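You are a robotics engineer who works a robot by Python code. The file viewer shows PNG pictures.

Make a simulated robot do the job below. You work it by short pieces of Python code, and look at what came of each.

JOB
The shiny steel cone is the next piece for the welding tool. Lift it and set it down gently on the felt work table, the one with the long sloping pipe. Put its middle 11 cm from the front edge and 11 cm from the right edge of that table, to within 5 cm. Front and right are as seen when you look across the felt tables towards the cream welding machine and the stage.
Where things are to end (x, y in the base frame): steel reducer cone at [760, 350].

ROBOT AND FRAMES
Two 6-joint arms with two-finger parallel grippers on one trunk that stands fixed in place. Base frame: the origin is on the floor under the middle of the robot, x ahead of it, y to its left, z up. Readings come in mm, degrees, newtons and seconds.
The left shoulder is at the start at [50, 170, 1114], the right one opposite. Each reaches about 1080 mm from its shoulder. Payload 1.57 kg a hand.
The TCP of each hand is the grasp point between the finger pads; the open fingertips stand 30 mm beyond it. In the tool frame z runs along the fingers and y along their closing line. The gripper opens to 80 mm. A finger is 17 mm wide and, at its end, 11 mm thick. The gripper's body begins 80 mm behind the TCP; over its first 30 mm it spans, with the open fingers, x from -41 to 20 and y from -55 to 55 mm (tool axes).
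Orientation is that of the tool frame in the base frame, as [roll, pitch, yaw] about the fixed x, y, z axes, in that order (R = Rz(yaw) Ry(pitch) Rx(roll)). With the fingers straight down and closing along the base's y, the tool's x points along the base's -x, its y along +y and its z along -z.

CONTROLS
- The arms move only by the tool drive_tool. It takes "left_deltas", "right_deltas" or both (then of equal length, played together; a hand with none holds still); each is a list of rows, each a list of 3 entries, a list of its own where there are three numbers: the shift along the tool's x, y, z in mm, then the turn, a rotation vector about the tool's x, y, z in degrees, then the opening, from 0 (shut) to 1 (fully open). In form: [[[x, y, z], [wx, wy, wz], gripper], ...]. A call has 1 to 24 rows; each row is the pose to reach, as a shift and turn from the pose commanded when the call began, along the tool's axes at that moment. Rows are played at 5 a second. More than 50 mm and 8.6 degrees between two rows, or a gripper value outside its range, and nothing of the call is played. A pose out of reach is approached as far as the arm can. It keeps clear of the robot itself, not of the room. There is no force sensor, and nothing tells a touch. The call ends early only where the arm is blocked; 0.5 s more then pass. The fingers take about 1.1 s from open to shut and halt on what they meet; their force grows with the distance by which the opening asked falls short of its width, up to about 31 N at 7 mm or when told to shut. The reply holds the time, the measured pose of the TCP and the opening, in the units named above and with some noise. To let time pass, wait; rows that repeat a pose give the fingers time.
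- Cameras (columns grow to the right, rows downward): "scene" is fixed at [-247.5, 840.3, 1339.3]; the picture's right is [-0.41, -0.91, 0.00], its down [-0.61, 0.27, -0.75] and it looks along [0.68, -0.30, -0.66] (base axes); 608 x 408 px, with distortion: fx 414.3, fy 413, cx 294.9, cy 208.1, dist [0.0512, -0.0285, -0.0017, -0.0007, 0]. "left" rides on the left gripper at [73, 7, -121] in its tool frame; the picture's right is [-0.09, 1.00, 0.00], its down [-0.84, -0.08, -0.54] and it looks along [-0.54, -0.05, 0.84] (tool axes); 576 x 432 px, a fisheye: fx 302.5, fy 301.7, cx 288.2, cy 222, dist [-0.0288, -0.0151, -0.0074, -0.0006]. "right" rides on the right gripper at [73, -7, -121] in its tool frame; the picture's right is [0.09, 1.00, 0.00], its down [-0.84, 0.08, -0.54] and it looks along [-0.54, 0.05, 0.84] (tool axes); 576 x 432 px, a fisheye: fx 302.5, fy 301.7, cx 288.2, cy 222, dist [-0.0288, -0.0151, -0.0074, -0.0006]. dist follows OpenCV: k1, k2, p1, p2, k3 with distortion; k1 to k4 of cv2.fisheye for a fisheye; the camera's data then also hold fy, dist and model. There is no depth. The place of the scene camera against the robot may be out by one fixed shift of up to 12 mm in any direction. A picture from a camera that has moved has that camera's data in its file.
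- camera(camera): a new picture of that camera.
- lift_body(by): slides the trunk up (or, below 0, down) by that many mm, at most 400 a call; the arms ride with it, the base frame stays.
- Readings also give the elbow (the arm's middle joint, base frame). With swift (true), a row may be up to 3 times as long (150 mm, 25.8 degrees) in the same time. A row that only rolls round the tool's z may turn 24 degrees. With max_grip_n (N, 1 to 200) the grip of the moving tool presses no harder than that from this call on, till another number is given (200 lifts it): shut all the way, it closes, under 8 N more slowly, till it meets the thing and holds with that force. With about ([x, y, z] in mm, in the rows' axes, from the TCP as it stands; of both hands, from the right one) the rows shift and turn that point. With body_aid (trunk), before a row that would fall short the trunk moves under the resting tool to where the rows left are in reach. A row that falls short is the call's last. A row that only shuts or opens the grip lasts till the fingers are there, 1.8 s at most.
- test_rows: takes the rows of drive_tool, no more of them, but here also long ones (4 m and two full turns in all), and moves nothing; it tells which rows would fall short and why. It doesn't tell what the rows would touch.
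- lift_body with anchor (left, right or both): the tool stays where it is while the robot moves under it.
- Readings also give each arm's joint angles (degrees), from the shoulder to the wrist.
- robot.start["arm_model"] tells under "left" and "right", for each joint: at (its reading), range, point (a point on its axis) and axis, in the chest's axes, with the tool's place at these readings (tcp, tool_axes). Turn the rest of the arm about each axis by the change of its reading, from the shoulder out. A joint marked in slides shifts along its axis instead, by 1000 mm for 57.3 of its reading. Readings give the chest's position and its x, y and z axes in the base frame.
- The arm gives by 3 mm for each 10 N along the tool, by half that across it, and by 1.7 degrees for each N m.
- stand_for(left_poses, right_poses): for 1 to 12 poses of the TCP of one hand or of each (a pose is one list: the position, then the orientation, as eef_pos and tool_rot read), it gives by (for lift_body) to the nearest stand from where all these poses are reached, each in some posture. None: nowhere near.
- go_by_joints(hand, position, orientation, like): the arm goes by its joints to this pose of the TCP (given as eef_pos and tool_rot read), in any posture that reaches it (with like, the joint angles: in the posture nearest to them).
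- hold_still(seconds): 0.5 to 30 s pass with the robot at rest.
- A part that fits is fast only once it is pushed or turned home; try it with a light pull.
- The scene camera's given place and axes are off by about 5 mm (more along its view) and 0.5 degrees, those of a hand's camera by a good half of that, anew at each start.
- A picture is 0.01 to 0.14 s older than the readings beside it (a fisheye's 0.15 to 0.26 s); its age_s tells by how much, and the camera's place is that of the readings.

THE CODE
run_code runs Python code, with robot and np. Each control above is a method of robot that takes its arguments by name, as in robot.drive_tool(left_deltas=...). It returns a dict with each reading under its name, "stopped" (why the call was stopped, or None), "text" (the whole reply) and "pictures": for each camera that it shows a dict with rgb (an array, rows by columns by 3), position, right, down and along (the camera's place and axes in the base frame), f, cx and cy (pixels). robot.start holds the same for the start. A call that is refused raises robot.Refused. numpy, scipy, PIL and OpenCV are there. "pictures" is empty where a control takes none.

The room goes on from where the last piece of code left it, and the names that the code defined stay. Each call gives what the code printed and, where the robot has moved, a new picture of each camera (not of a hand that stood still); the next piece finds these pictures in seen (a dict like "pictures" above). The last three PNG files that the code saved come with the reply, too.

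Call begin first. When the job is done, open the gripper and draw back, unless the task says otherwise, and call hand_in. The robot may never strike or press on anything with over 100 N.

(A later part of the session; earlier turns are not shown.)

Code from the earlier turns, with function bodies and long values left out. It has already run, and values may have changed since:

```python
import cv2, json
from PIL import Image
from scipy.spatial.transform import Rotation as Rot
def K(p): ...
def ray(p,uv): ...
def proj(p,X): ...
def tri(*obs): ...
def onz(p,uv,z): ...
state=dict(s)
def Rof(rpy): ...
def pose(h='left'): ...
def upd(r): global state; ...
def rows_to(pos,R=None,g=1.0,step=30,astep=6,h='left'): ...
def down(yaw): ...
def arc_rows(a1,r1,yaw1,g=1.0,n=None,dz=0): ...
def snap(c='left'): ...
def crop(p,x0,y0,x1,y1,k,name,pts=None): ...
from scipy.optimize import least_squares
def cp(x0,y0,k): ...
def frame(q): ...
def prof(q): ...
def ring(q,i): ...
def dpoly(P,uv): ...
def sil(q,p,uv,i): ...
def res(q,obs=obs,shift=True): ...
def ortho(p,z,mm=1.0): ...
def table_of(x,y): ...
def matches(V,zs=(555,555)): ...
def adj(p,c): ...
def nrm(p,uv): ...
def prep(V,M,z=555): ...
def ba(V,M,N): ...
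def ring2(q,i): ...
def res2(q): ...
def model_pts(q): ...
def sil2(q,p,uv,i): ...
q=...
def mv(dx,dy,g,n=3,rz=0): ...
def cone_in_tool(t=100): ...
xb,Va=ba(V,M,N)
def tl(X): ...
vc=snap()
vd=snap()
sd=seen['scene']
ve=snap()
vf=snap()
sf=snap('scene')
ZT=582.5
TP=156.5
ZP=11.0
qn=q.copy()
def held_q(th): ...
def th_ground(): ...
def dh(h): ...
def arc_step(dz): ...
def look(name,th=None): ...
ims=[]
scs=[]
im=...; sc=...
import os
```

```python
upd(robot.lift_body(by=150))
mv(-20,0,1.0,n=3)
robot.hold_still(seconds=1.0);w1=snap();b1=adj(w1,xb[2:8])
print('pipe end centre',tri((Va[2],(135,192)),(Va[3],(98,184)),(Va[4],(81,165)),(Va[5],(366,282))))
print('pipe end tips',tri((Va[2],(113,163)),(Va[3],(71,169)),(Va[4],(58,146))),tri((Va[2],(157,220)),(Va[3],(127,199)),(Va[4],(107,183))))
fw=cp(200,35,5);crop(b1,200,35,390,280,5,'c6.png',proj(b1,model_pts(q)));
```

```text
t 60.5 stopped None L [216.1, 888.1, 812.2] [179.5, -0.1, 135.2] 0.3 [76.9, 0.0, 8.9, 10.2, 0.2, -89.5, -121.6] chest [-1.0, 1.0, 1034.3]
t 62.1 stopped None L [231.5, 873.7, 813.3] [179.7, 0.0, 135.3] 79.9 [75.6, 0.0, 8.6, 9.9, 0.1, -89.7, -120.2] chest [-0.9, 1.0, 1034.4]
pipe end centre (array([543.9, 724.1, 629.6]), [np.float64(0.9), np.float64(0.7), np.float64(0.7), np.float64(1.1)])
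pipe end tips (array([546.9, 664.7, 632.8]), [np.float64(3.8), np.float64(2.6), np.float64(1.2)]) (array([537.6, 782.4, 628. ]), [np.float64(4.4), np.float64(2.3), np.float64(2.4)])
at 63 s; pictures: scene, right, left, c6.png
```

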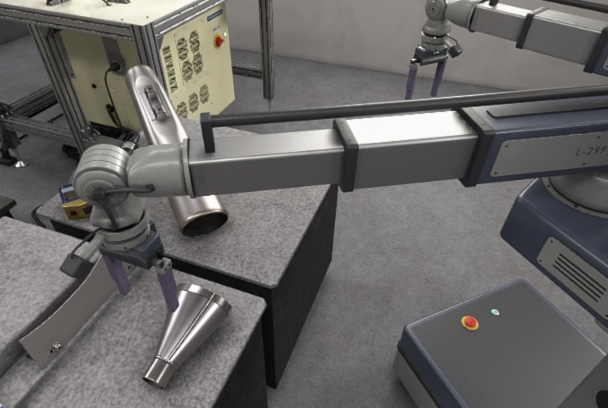

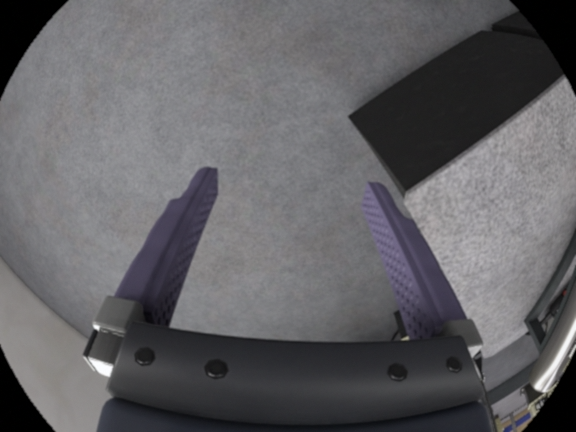

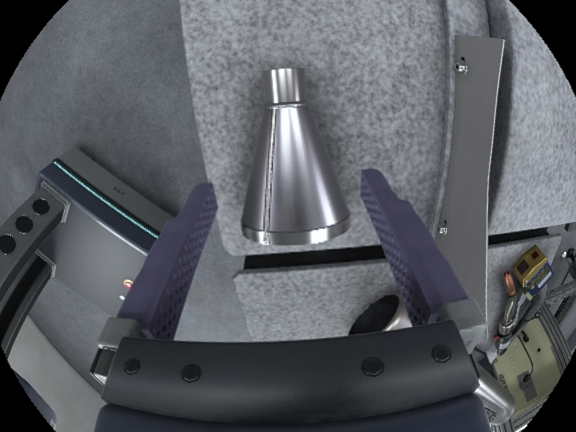

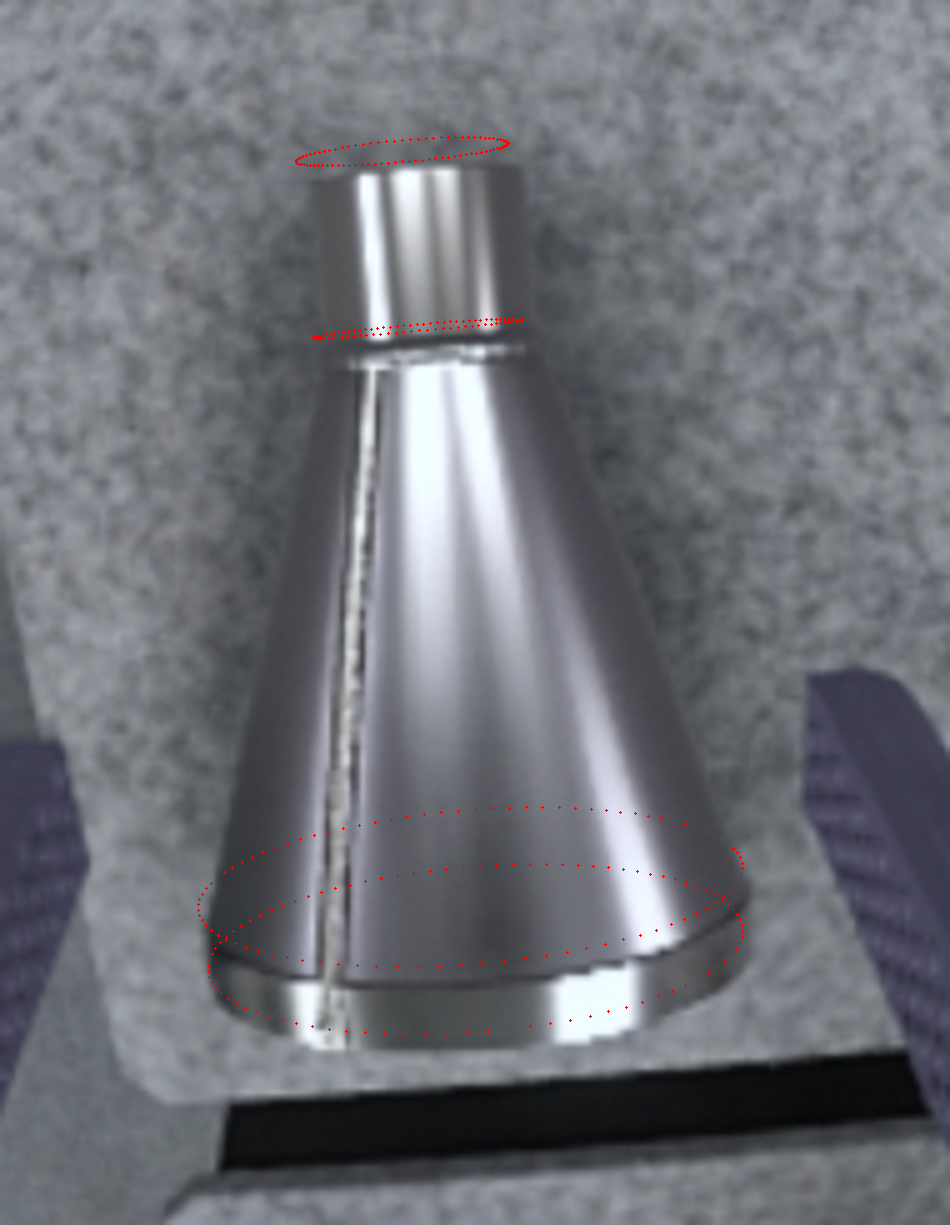

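```python
obs2=[(b1,fw,{0:[(220,1000),(330,1046),(450,1050),(600,1039),(730,978)],1:[(215,950),(330,980),(450,985),(600,970),(745,905)],2:[(360,362),(430,355),(510,348)],3:[(320,178),(420,168),(510,165)]},{1:[(300,460),(258,690),(222,890),(580,470),(665,680),(730,840)],2:[(314,220),(322,320),(524,210),(531,310)]})]
def withp(x): qq=q.copy();qq[0],qq[1],qq[3]=x;return qq
ft=least_squares(lambda x:res2(withp(x)),[320,784,135.],loss='soft_l1');print(ft.x,np.sqrt(np.mean(ft.fun**2)));q1=withp(ft.x)
B,ax,e1,e2=frame(q1);Rtop=B+46*e2;print(Rtop)
zc=state['chest position'][2]
r=robot.go_by_joints(hand='right',position=[533,-300,zc-219],orientation=[180,0,165]);upd(r);print(r['right_eef_pos'],r['right_joint angles'])
def Rside(yaw,phi):
    y,p_=np.radians([yaw,phi]);z=np.array([np.cos(y)*np.cos(p_),np.sin(y)*np.cos(p_),-np.sin(p_)]);x=np.array([-np.sin(y),np.cos(y),0])
    return Rot.from_matrix(np.stack([x,np.cross(z,x),z],1))
Rg=Rside(q1[3],16.4);print(Rg.as_matrix().round(3))
pre=Rtop-60*Rg.apply([0,0,1]);print(pre)
zc=state['chest position'][2]
r=upd(robot.go_by_joints(hand='left',position=[pre[0],pre[1],zc+1-220*np.sin(np.radians(16.4))],orientation=Rg.as_euler('xyz',degrees=True).tolist(),like=[44,0,6,7,-74,-90,0]))
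print(r['text'])
```

```text
[321.85560972 783.2343438  134.71644299] 0.6277774445007983
[317.51046629 787.62270975 676.82518277]
t 65.4 stopped None L [231.9, 872.9, 813.6] [179.7, 0.0, 135.3] 79.9 [75.6, 0.0, 8.6, 9.9, 0.1, -89.7, -120.3] chest [-1.1, 0.6, 1034.8]
[533.5, -299.3, 814.2] [15.2, 0.0, 3.6, 2.2, 0.2, -90.1, -0.4]
[[-0.711 -0.199 -0.675]
 [-0.704  0.201  0.682]
 [ 0.     0.959 -0.282]]
[358.00878803 746.72153834 693.76567018]
t 68.5 stopped None L [357.4, 746.4, 972.1] [106.2, 0.0, -135.1] 79.9 [43.0, 0.0, 5.9, 7.0, -73.8, -91.8, 0.5] chest [0.7, 0.2, 1034.2]
time: 68.5
left_eef_pos: [357.4, 746.4, 972.1]
left_tool_rot: [106.2, 0.0, -135.1]
left_finger_gap: 79.9
left_joint angles: [43.0, 0.0, 5.9, 7.0, -73.8, -91.8, 0.5]
left_elbow: [434.2, 529.5, 1036.4]
right_eef_pos: [533.4, -300.9, 814.6]
right_tool_rot: [179.8, -0.1, 165.2]
right_finger_gap: 79.8
right_joint angles: [15.2, 0.0, 3.6, 2.2, 0.2, -90.1, -0.4]
right_elbow: [438.7, -273.5, 1034.1]
trunk travel left (down, up): [-540.0, 430.0]
chest position: [0.7, 0.2, 1034.2]
chest axes: [[1.0, 0.0, -0.0002], [0.0, 1.0, -0.0004], [0.0002, 0.0004, 1.0]]
at 69 s; pictures: scene, right, left
```

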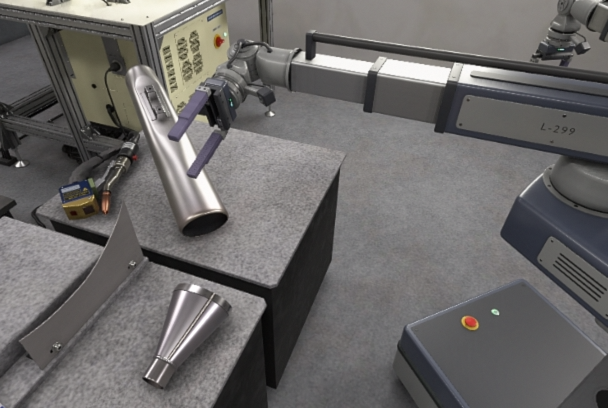

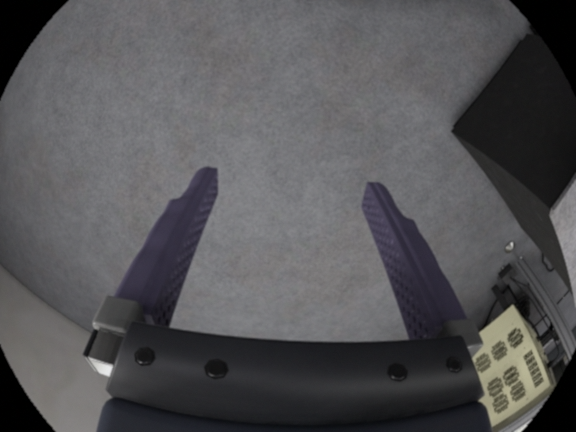

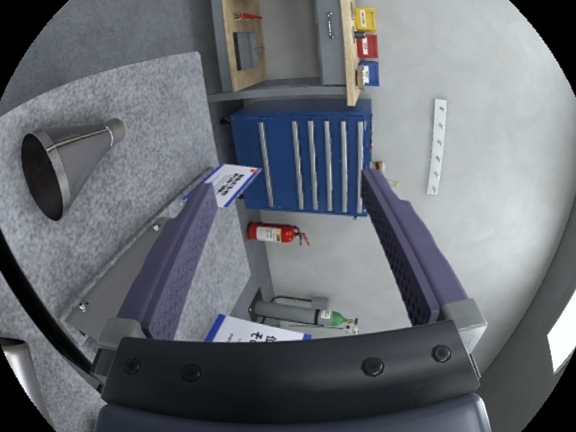

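```python
upd(robot.drive_tool(left_deltas=[[[0,0,0],[0,0,0],0.62]]))
upd(robot.lift_body(by=-200));robot.hold_still(seconds=0.6)
w2=snap();b2=adj(w2,xb[2:8]);crop(b2,30,80,330,330,4,'c6.png',proj(b2,model_pts(q1)))
crop(snap('scene'),120,100,400,408,4,'c7.png');
```

```text
t 69.5 stopped None L [357.5, 746.9, 972.1] [106.2, -0.1, -135.1] 49.7 [43.0, 0.0, 5.9, 7.1, -73.8, -91.8, 0.5] chest [0.7, 0.2, 1034.2]
t 72.4 stopped None L [358.5, 746.6, 772.4] [106.2, -0.1, -135.1] 49.7 [43.0, 0.0, 5.9, 7.0, -73.8, -91.8, 0.5] chest [-0.1, 0.7, 834.0]
at 73 s; pictures: scene, right, left, c6.png, c7.png
```

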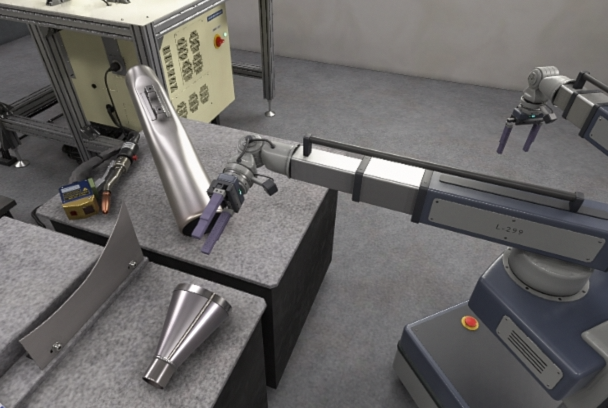

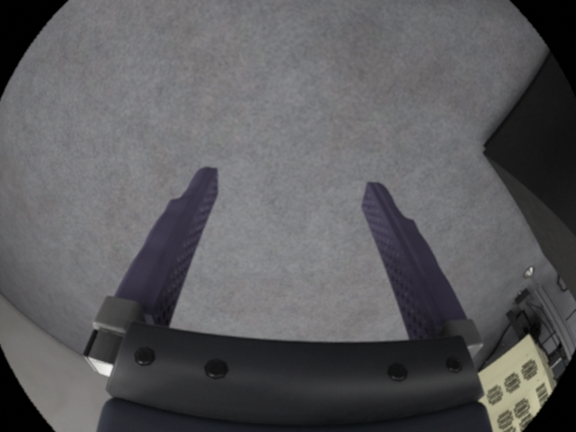

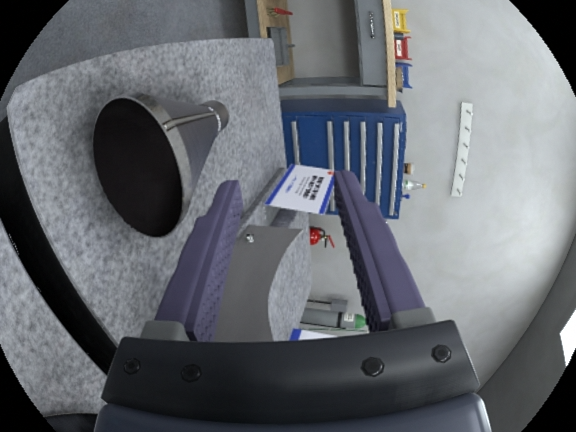

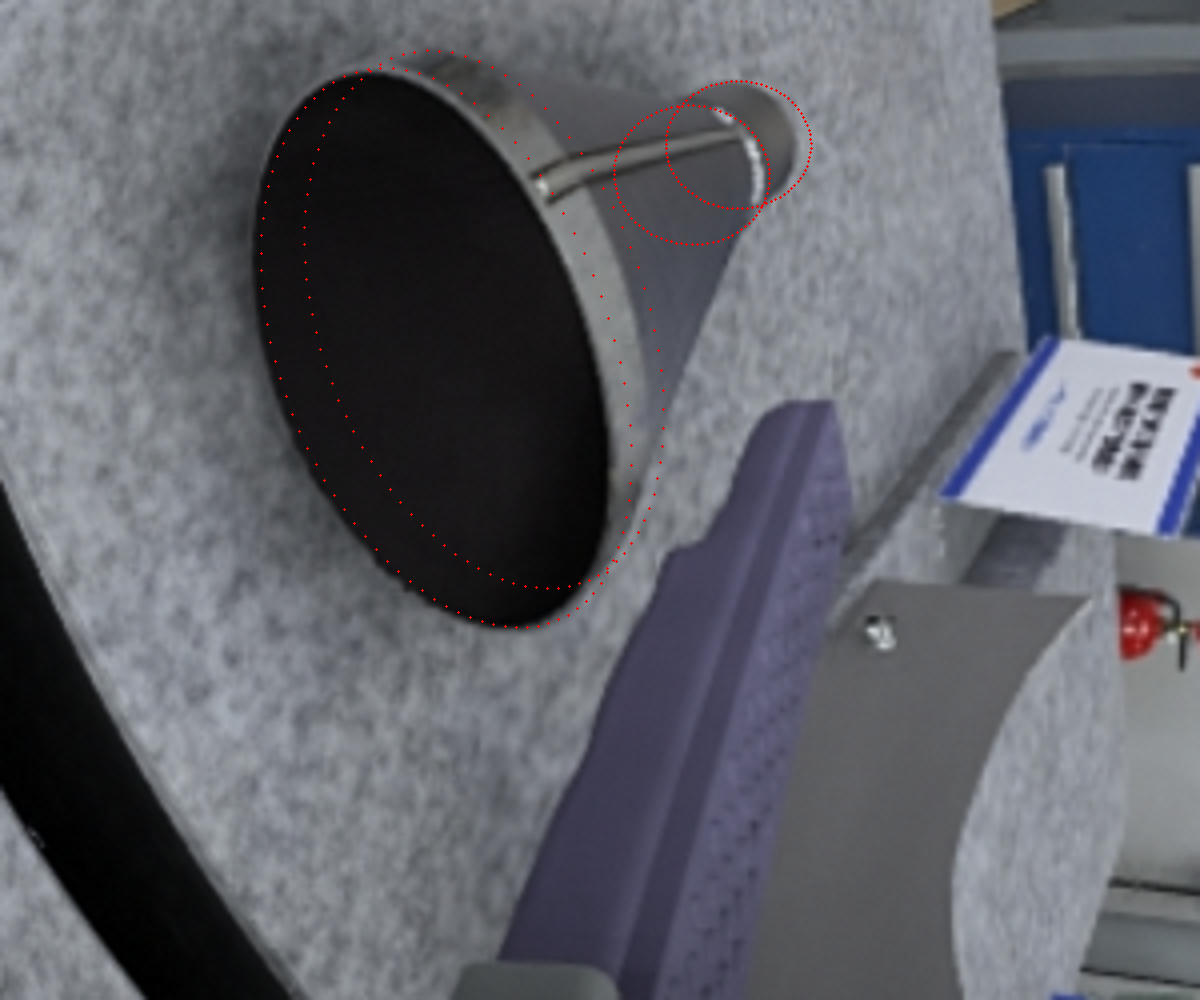

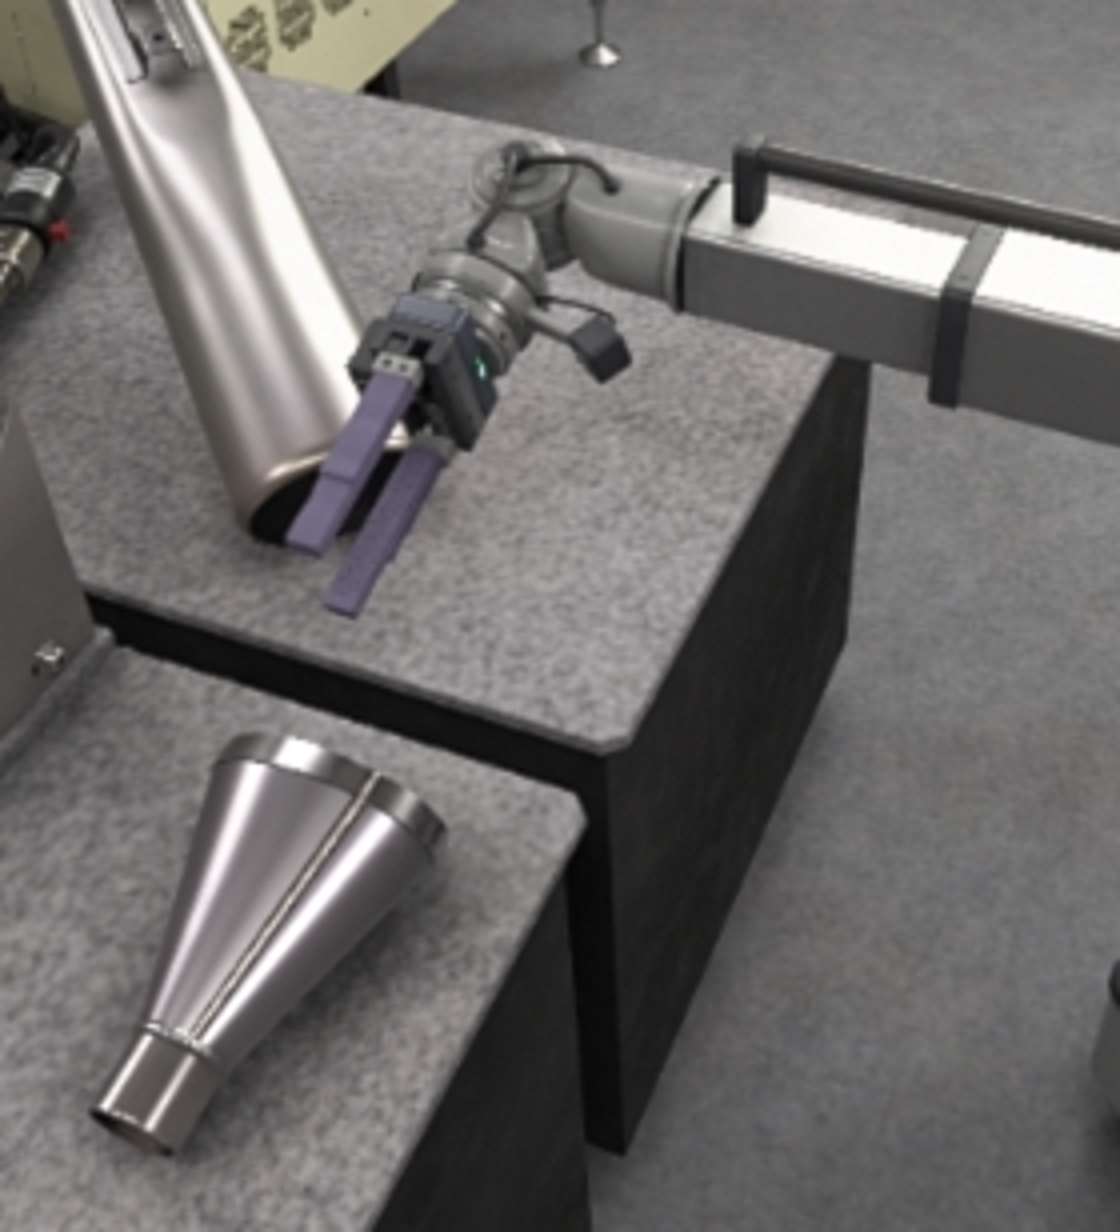

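```python
upd(robot.lift_body(by=-81));upd(robot.hold_still(seconds=0.6))
w3=snap();b3=adj(w3,xb[2:8]);crop(b3,100,40,400,300,4,'c6.png',proj(b3,model_pts(q1)))
crop(snap('scene'),120,140,400,408,4,'c7.png');
```

```text
t 74.6 stopped None L [357.1, 746.1, 692.4] [106.2, -0.1, -135.1] 49.7 [43.0, 0.0, 5.9, 7.0, -73.8, -91.8, 0.5] chest [0.3, 0.4, 753.7]
t 75.2 stopped None L [357.1, 746.1, 692.3] [106.2, -0.1, -135.1] 49.7 [43.0, 0.0, 5.9, 7.0, -73.8, -91.8, 0.5] chest [0.2, 0.4, 753.7]
at 75 s; pictures: scene, right, left, c6.png, c7.png
```

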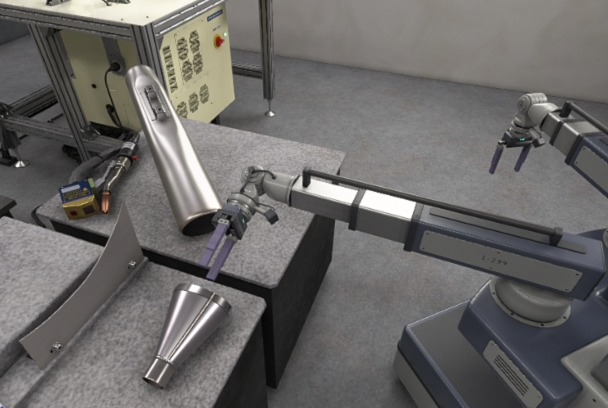

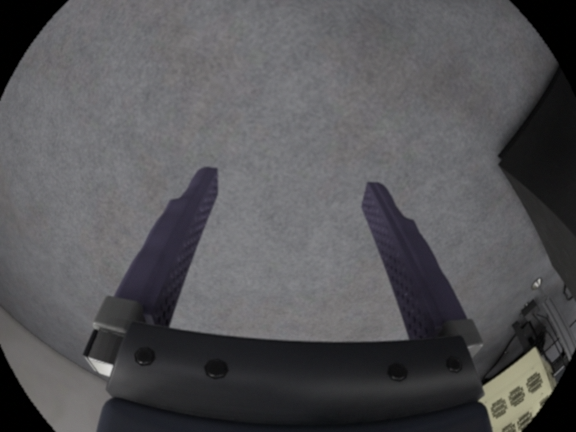

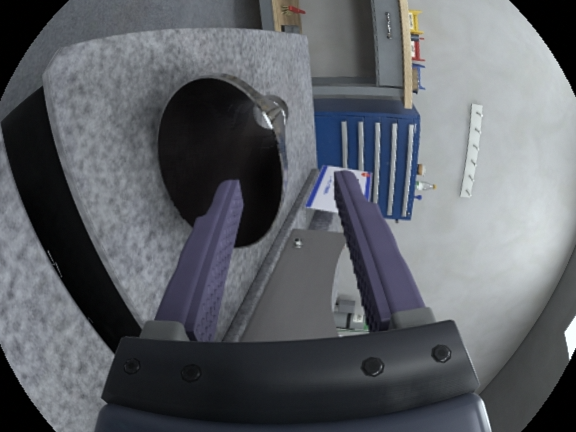

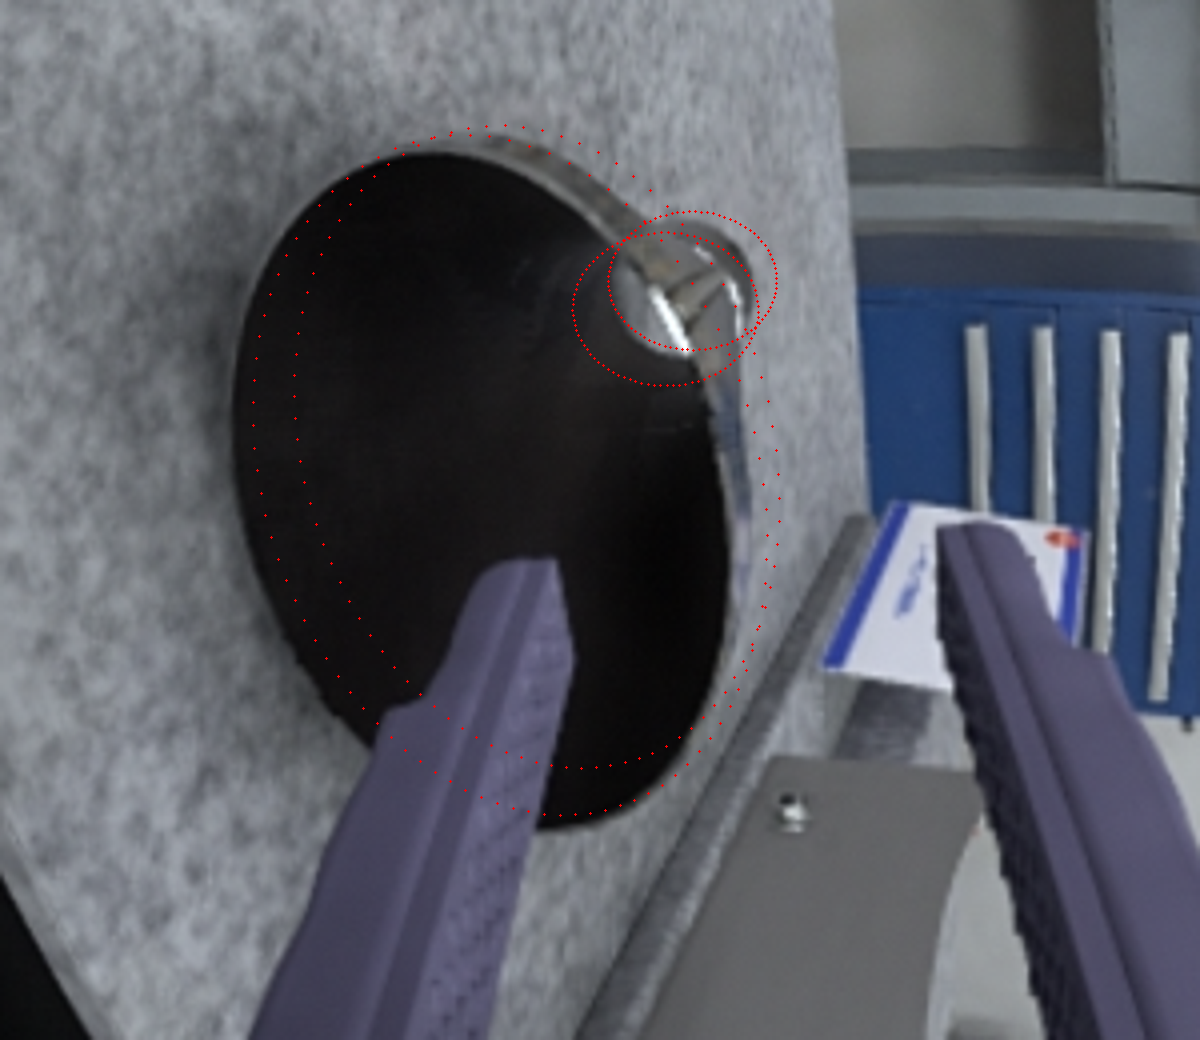

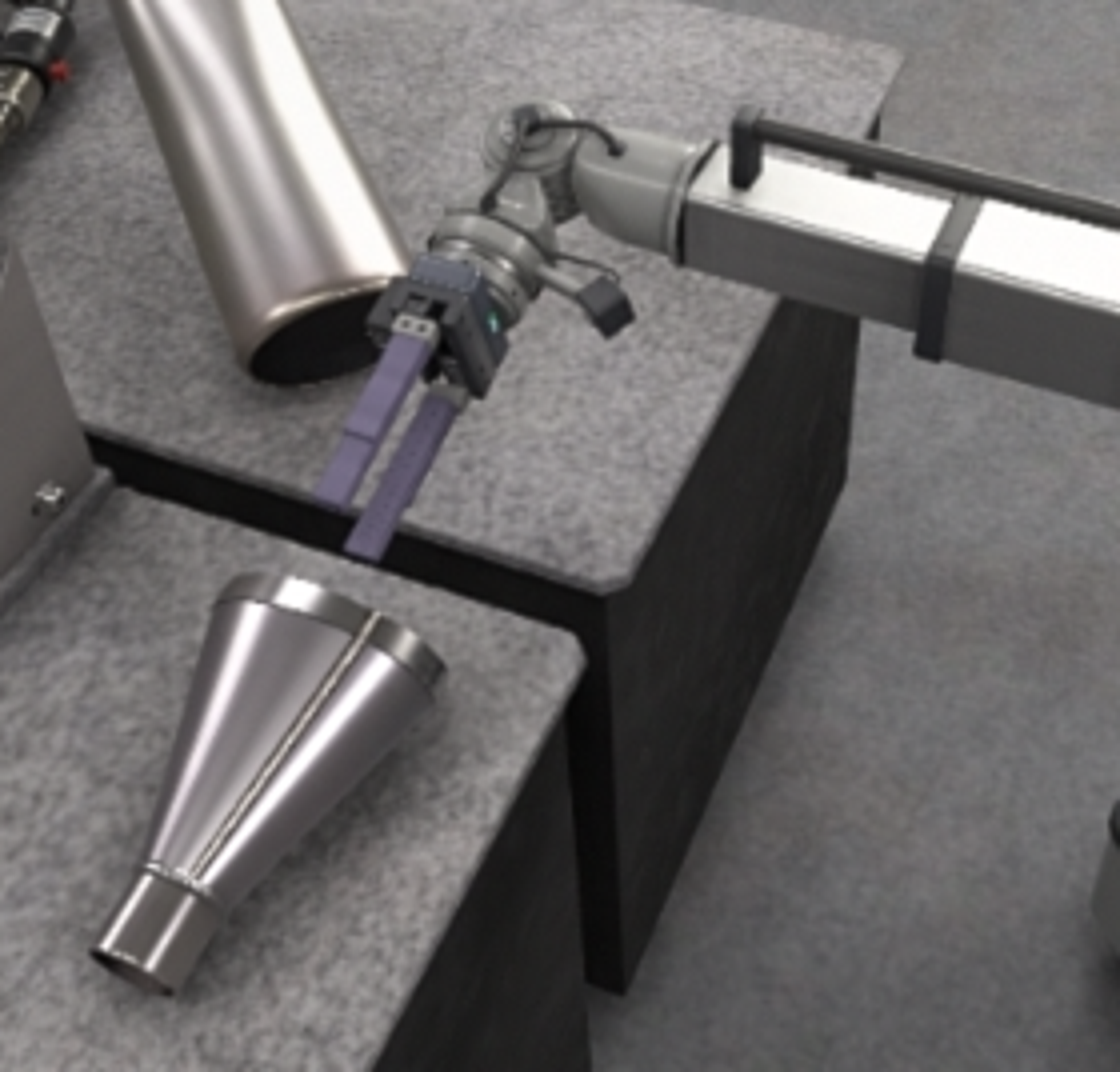

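```python
g2=cp(30,80,4);g3=cp(100,40,4)
obs2=[(b2,g2,{0:[(365,70),(280,130),(253,260),(290,430),(400,585),(520,629),(600,550),(612,450),(583,290),(510,155)]},{}),
(b3,g3,{0:[(430,150),(300,215),(233,400),(260,590),(340,715),(570,829),(680,760),(730,600),(715,420),(635,265),(540,180)]},{})]
def with4(x): qq=q1.copy();qq[:3]=x[:3];qq[10]=x[3];return qq
ft=least_squares(lambda x:res2(with4(x)),[*q1[:3],q1[10]],loss='soft_l1',x_scale=[1,1,1,.02]);print(ft.x,np.sqrt(np.mean(ft.fun**2)));q2=with4(ft.x)
B,ax,e1,e2=frame(q2);Rtop=B+q2[5]*q2[10]*e2
def rim_in_tool():
    p,R=pose();return R.inv().apply(Rtop-p).round(1)
print(Rtop,rim_in_tool())
Rc=Rg
def mvw(dxy,g,n=3):
    d=Rc.inv().apply([dxy[0],dxy[1],0])
    r=upd(robot.drive_tool(left_deltas=[[(d*i/n).tolist(),[0,0,0],g] for i in range(1,n+1)]))
    for l in r['text'].split('\n'):
        if 'reach' in l or 'block' in l: print(l)
    return r
H=np.array([np.cos(np.radians(q2[3])),np.sin(np.radians(q2[3]))]);LAT=Rc.apply([1,0,0])[:2]
lat=rim_in_tool()[0]
upd(robot.lift_body(by=-15))
mvw(H*52+LAT*lat,0.62,n=8);upd(robot.hold_still(seconds=0.6));print(rim_in_tool())
w4=snap();b4=adj(w4,xb[2:8]);crop(b4,100,40,400,340,4,'c6.png',proj(b4,model_pts(q2)))
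crop(snap('scene'),120,200,330,408,5,'c7.png');
```

```text
[322.89188758 784.81467094 625.53259301   0.72161256] 1.391833482313542
[318.51478219 789.23531679 671.45146738] [-3.2 -3.9 61.3]
t 75.9 stopped None L [357.5, 746.5, 675.4] [106.2, -0.1, -135.1] 49.7 [43.0, 0.0, 5.8, 7.0, -73.8, -91.8, 0.5] chest [0.1, 0.6, 739.0]
t 77.9 stopped None L [323.4, 786.4, 677.0] [106.3, -0.1, -135.1] 49.7 [47.8, 0.0, 6.0, 7.1, -73.7, -87.2, -0.9] chest [0.2, 1.3, 739.6]
t 78.5 stopped None L [323.3, 786.3, 677.1] [106.3, -0.1, -135.1] 49.7 [47.8, 0.0, 6.0, 7.1, -73.7, -87.3, -0.9] chest [0.2, 1.3, 739.6]
[ 1.3 -3.9  6.8]
at 79 s; pictures: scene, right, left, c6.png, c7.png
```

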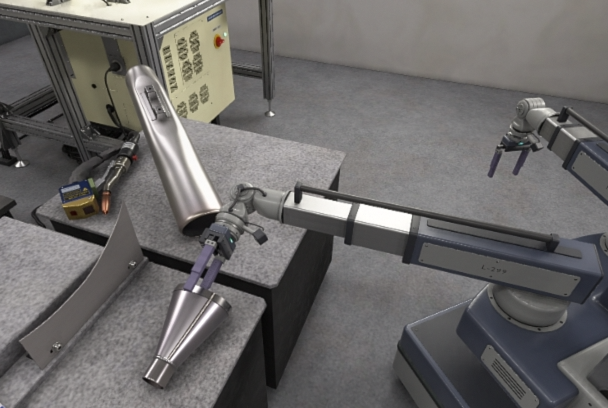

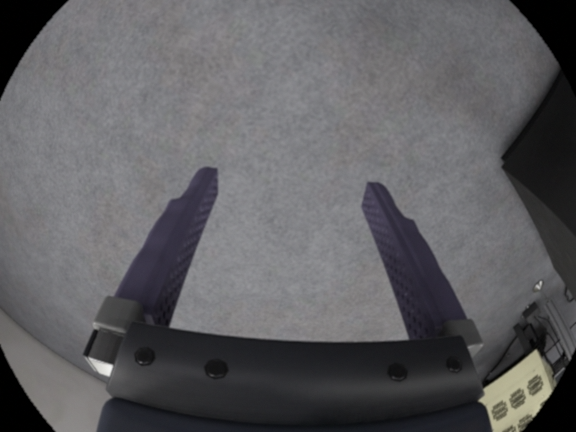

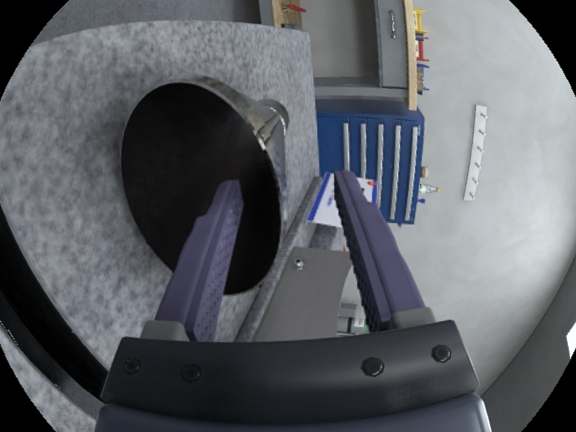

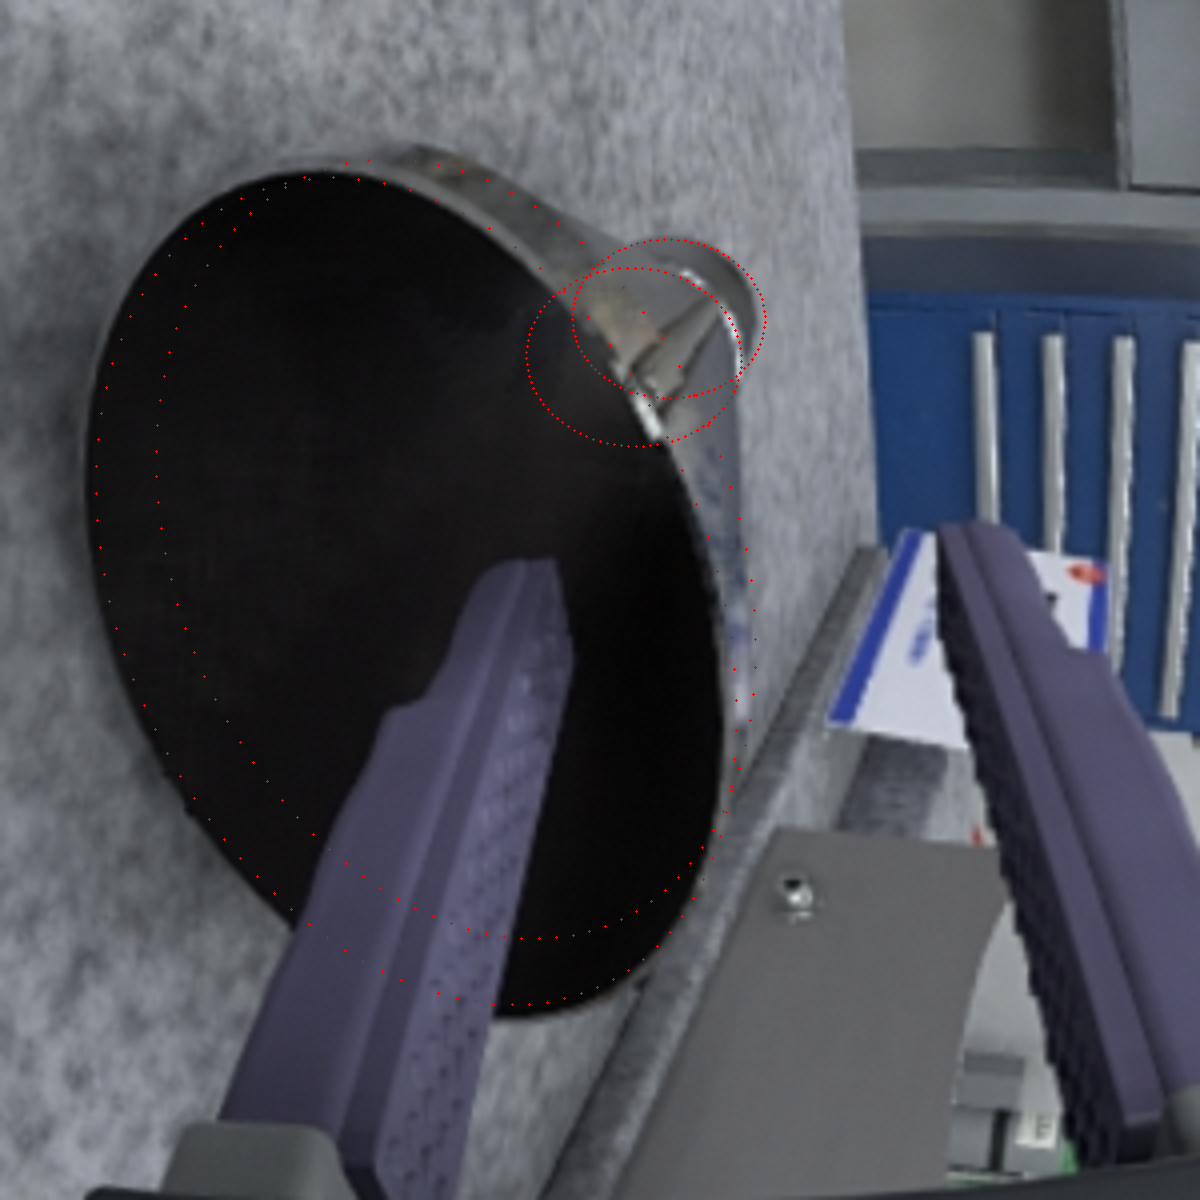

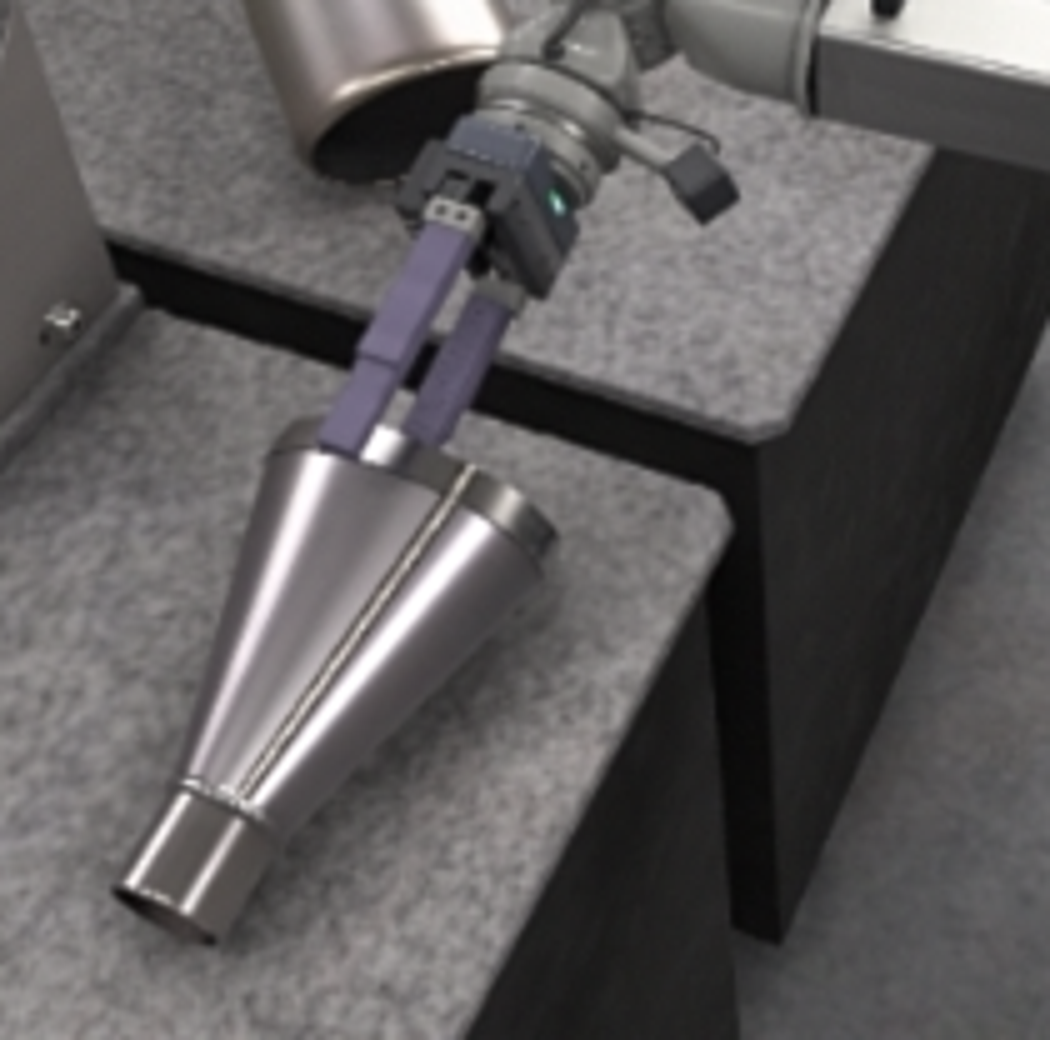

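```python
s0=snap('scene')
upd(robot.lift_body(by=-11));mvw(H*31+LAT*0.7,0.62,n=6);print(rim_in_tool())
robot.hold_still(seconds=0.5);s1=snap('scene')
def sdiff(a,b,box=(140,335,215,395)):
    x0,y0,x1,y1=box;A,Bb=[cv2.cvtColor(v['rgb'],cv2.COLOR_RGB2GRAY)[y0:y1,x0:x1].astype(np.float32) for v in(a,b)]
    return np.abs(A-Bb).mean().round(2)
print(sdiff(s0,s1))
if sdiff(s0,s1)<6:
    upd(robot.lift_body(by=-10));mvw(H*30,0.62,n=6);upd(robot.hold_still(seconds=0.6));print(rim_in_tool())
s2=snap('scene');print(sdiff(s0,s2))
w5=snap();b5=adj(w5,xb[2:8]);crop(b5,60,40,420,400,3,'c6.png',proj(b5,model_pts(q2)))
crop(s2,120,200,330,408,5,'c7.png');
```

```text
t 79.3 stopped None L [323.5, 784.2, 665.4] [106.2, -0.1, -135.1] 49.7 [47.7, 0.0, 6.0, 7.1, -73.7, -87.3, -0.8] chest [0.2, 0.6, 728.2]
t 81.0 stopped None L [302.7, 806.7, 665.2] [106.3, -0.1, -135.1] 49.7 [50.6, 0.0, 6.0, 7.2, -73.7, -84.6, -1.7] chest [0.2, 0.6, 728.4]
[  1.1  -0.6 -24.3]
0.81
t 82.2 stopped None L [300.3, 806.8, 655.8] [106.2, -0.1, -135.1] 49.7 [50.5, 0.0, 6.0, 7.2, -73.7, -84.6, -1.6] chest [-1.9, 0.7, 717.0]
t 83.7 stopped None L [282.2, 828.8, 655.1] [106.3, -0.1, -135.1] 49.7 [53.2, 0.0, 6.2, 7.3, -73.5, -82.0, -2.4] chest [-1.9, 0.7, 717.5]
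t 84.3 stopped None L [282.0, 828.8, 655.2] [106.3, -0.1, -135.1] 49.7 [53.2, 0.0, 6.2, 7.3, -73.5, -82.1, -2.4] chest [-1.9, 0.7, 717.5]
[  2.1   0.5 -56.2]
1.07
at 84 s; pictures: scene, right, left, c6.png, c7.png
```

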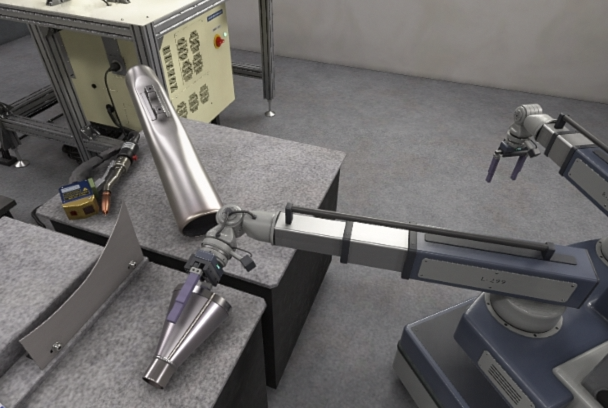

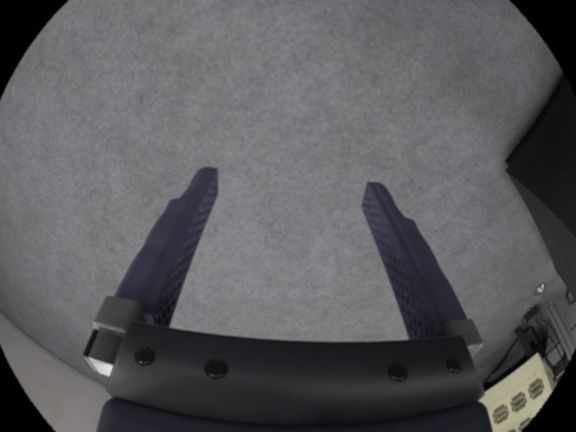

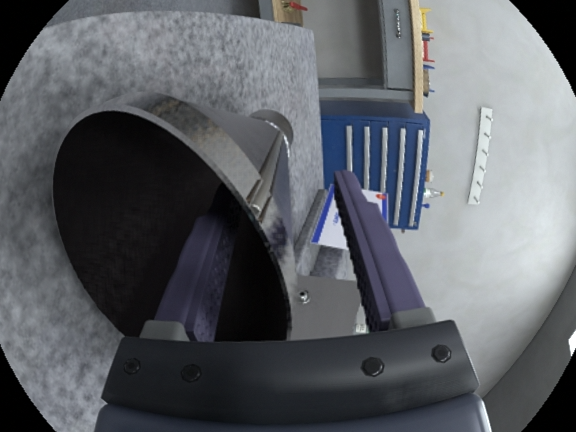

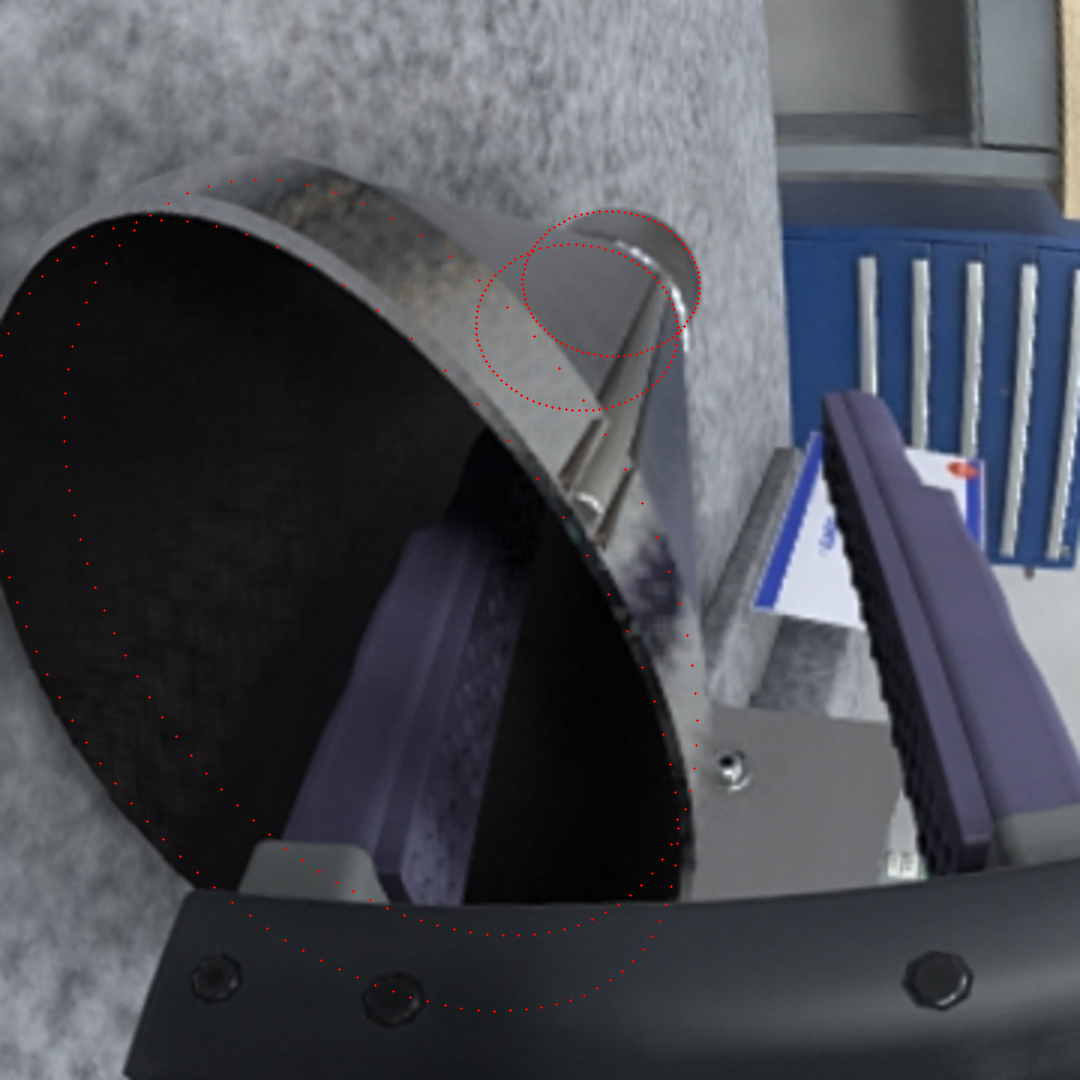

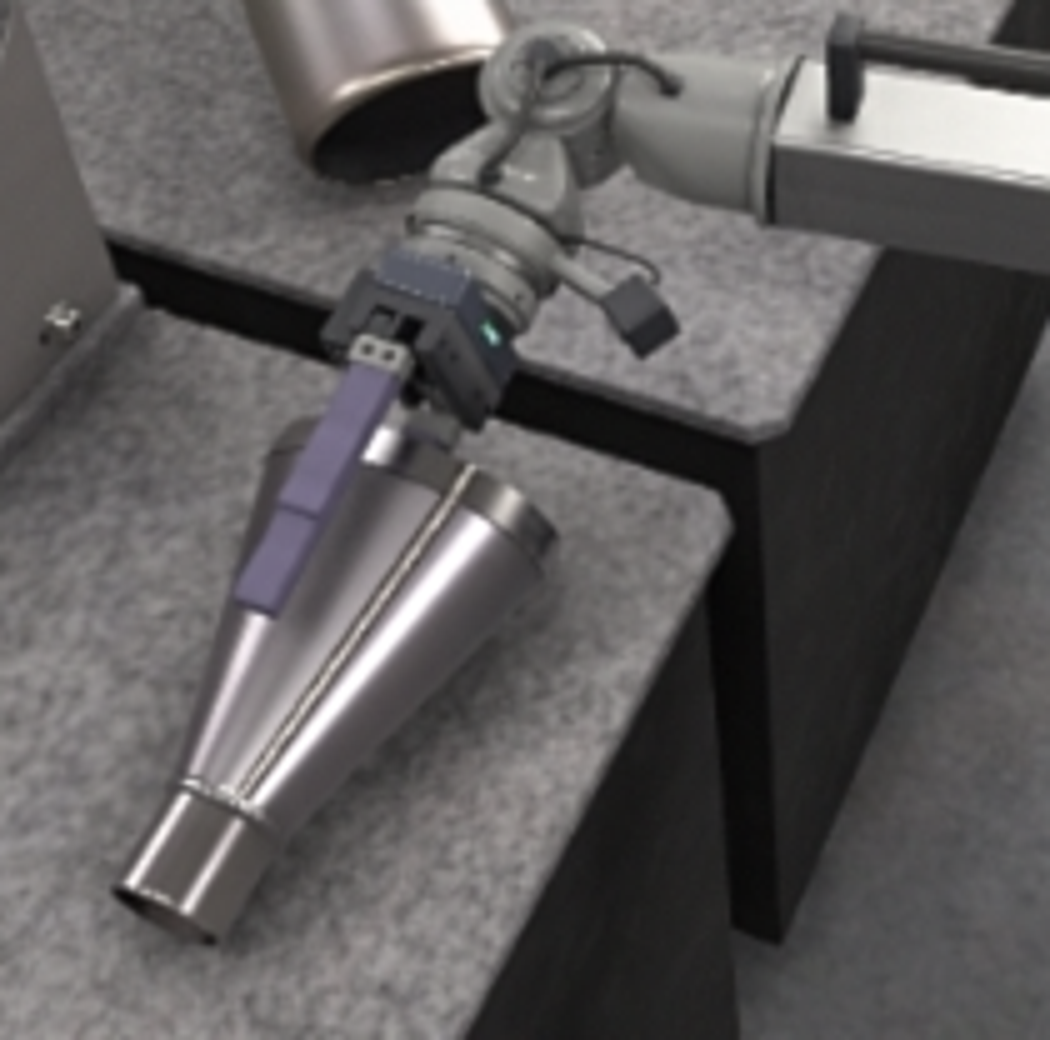

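```python
upd(robot.lift_body(by=2));mvw(LAT*2+H*2,0.4,n=3);print(rim_in_tool())
r=upd(robot.drive_tool(left_deltas=[[[0,0,0],[0,0,0],g] for g in (0.3,0.24,0.19,0.15,0.11,0.07,0.03,0.0,0.0,0.0)]))
upd(robot.hold_still(seconds=0.6));print(rim_in_tool())
w6=snap();s3=snap('scene');print(sdiff(s0,s3));crop(w6,60,40,420,400,3,'c6.png');crop(s3,120,200,330,408,5,'c7.png');
```

```text
t 84.9 stopped None L [282.8, 828.2, 658.3] [106.2, -0.1, -135.1] 49.7 [53.2, 0.0, 6.2, 7.3, -73.7, -82.0, -2.4] chest [0.4, 1.7, 719.4]
t 86.1 stopped None L [280.1, 827.7, 658.0] [106.1, -0.1, -135.1] 31.9 [53.4, 0.0, 6.1, 7.3, -73.7, -81.9, -2.4] chest [0.4, 1.7, 719.3]
[ -0.   -2.2 -56. ]
t 89.0 stopped None L [278.9, 829.5, 656.5] [106.3, -0.3, -135.1] 4.8 [53.5, 0.0, 6.1, 7.3, -73.6, -81.8, -2.6] chest [0.4, 1.9, 719.3]
t 89.6 stopped None L [279.0, 829.5, 656.5] [106.3, -0.3, -135.1] 4.8 [53.4, 0.0, 6.1, 7.3, -73.6, -81.8, -2.6] chest [0.4, 1.9, 719.3]
[  0.5  -1.5 -58.3]
12.22
at 90 s; pictures: scene, left, c6.png, c7.png
```

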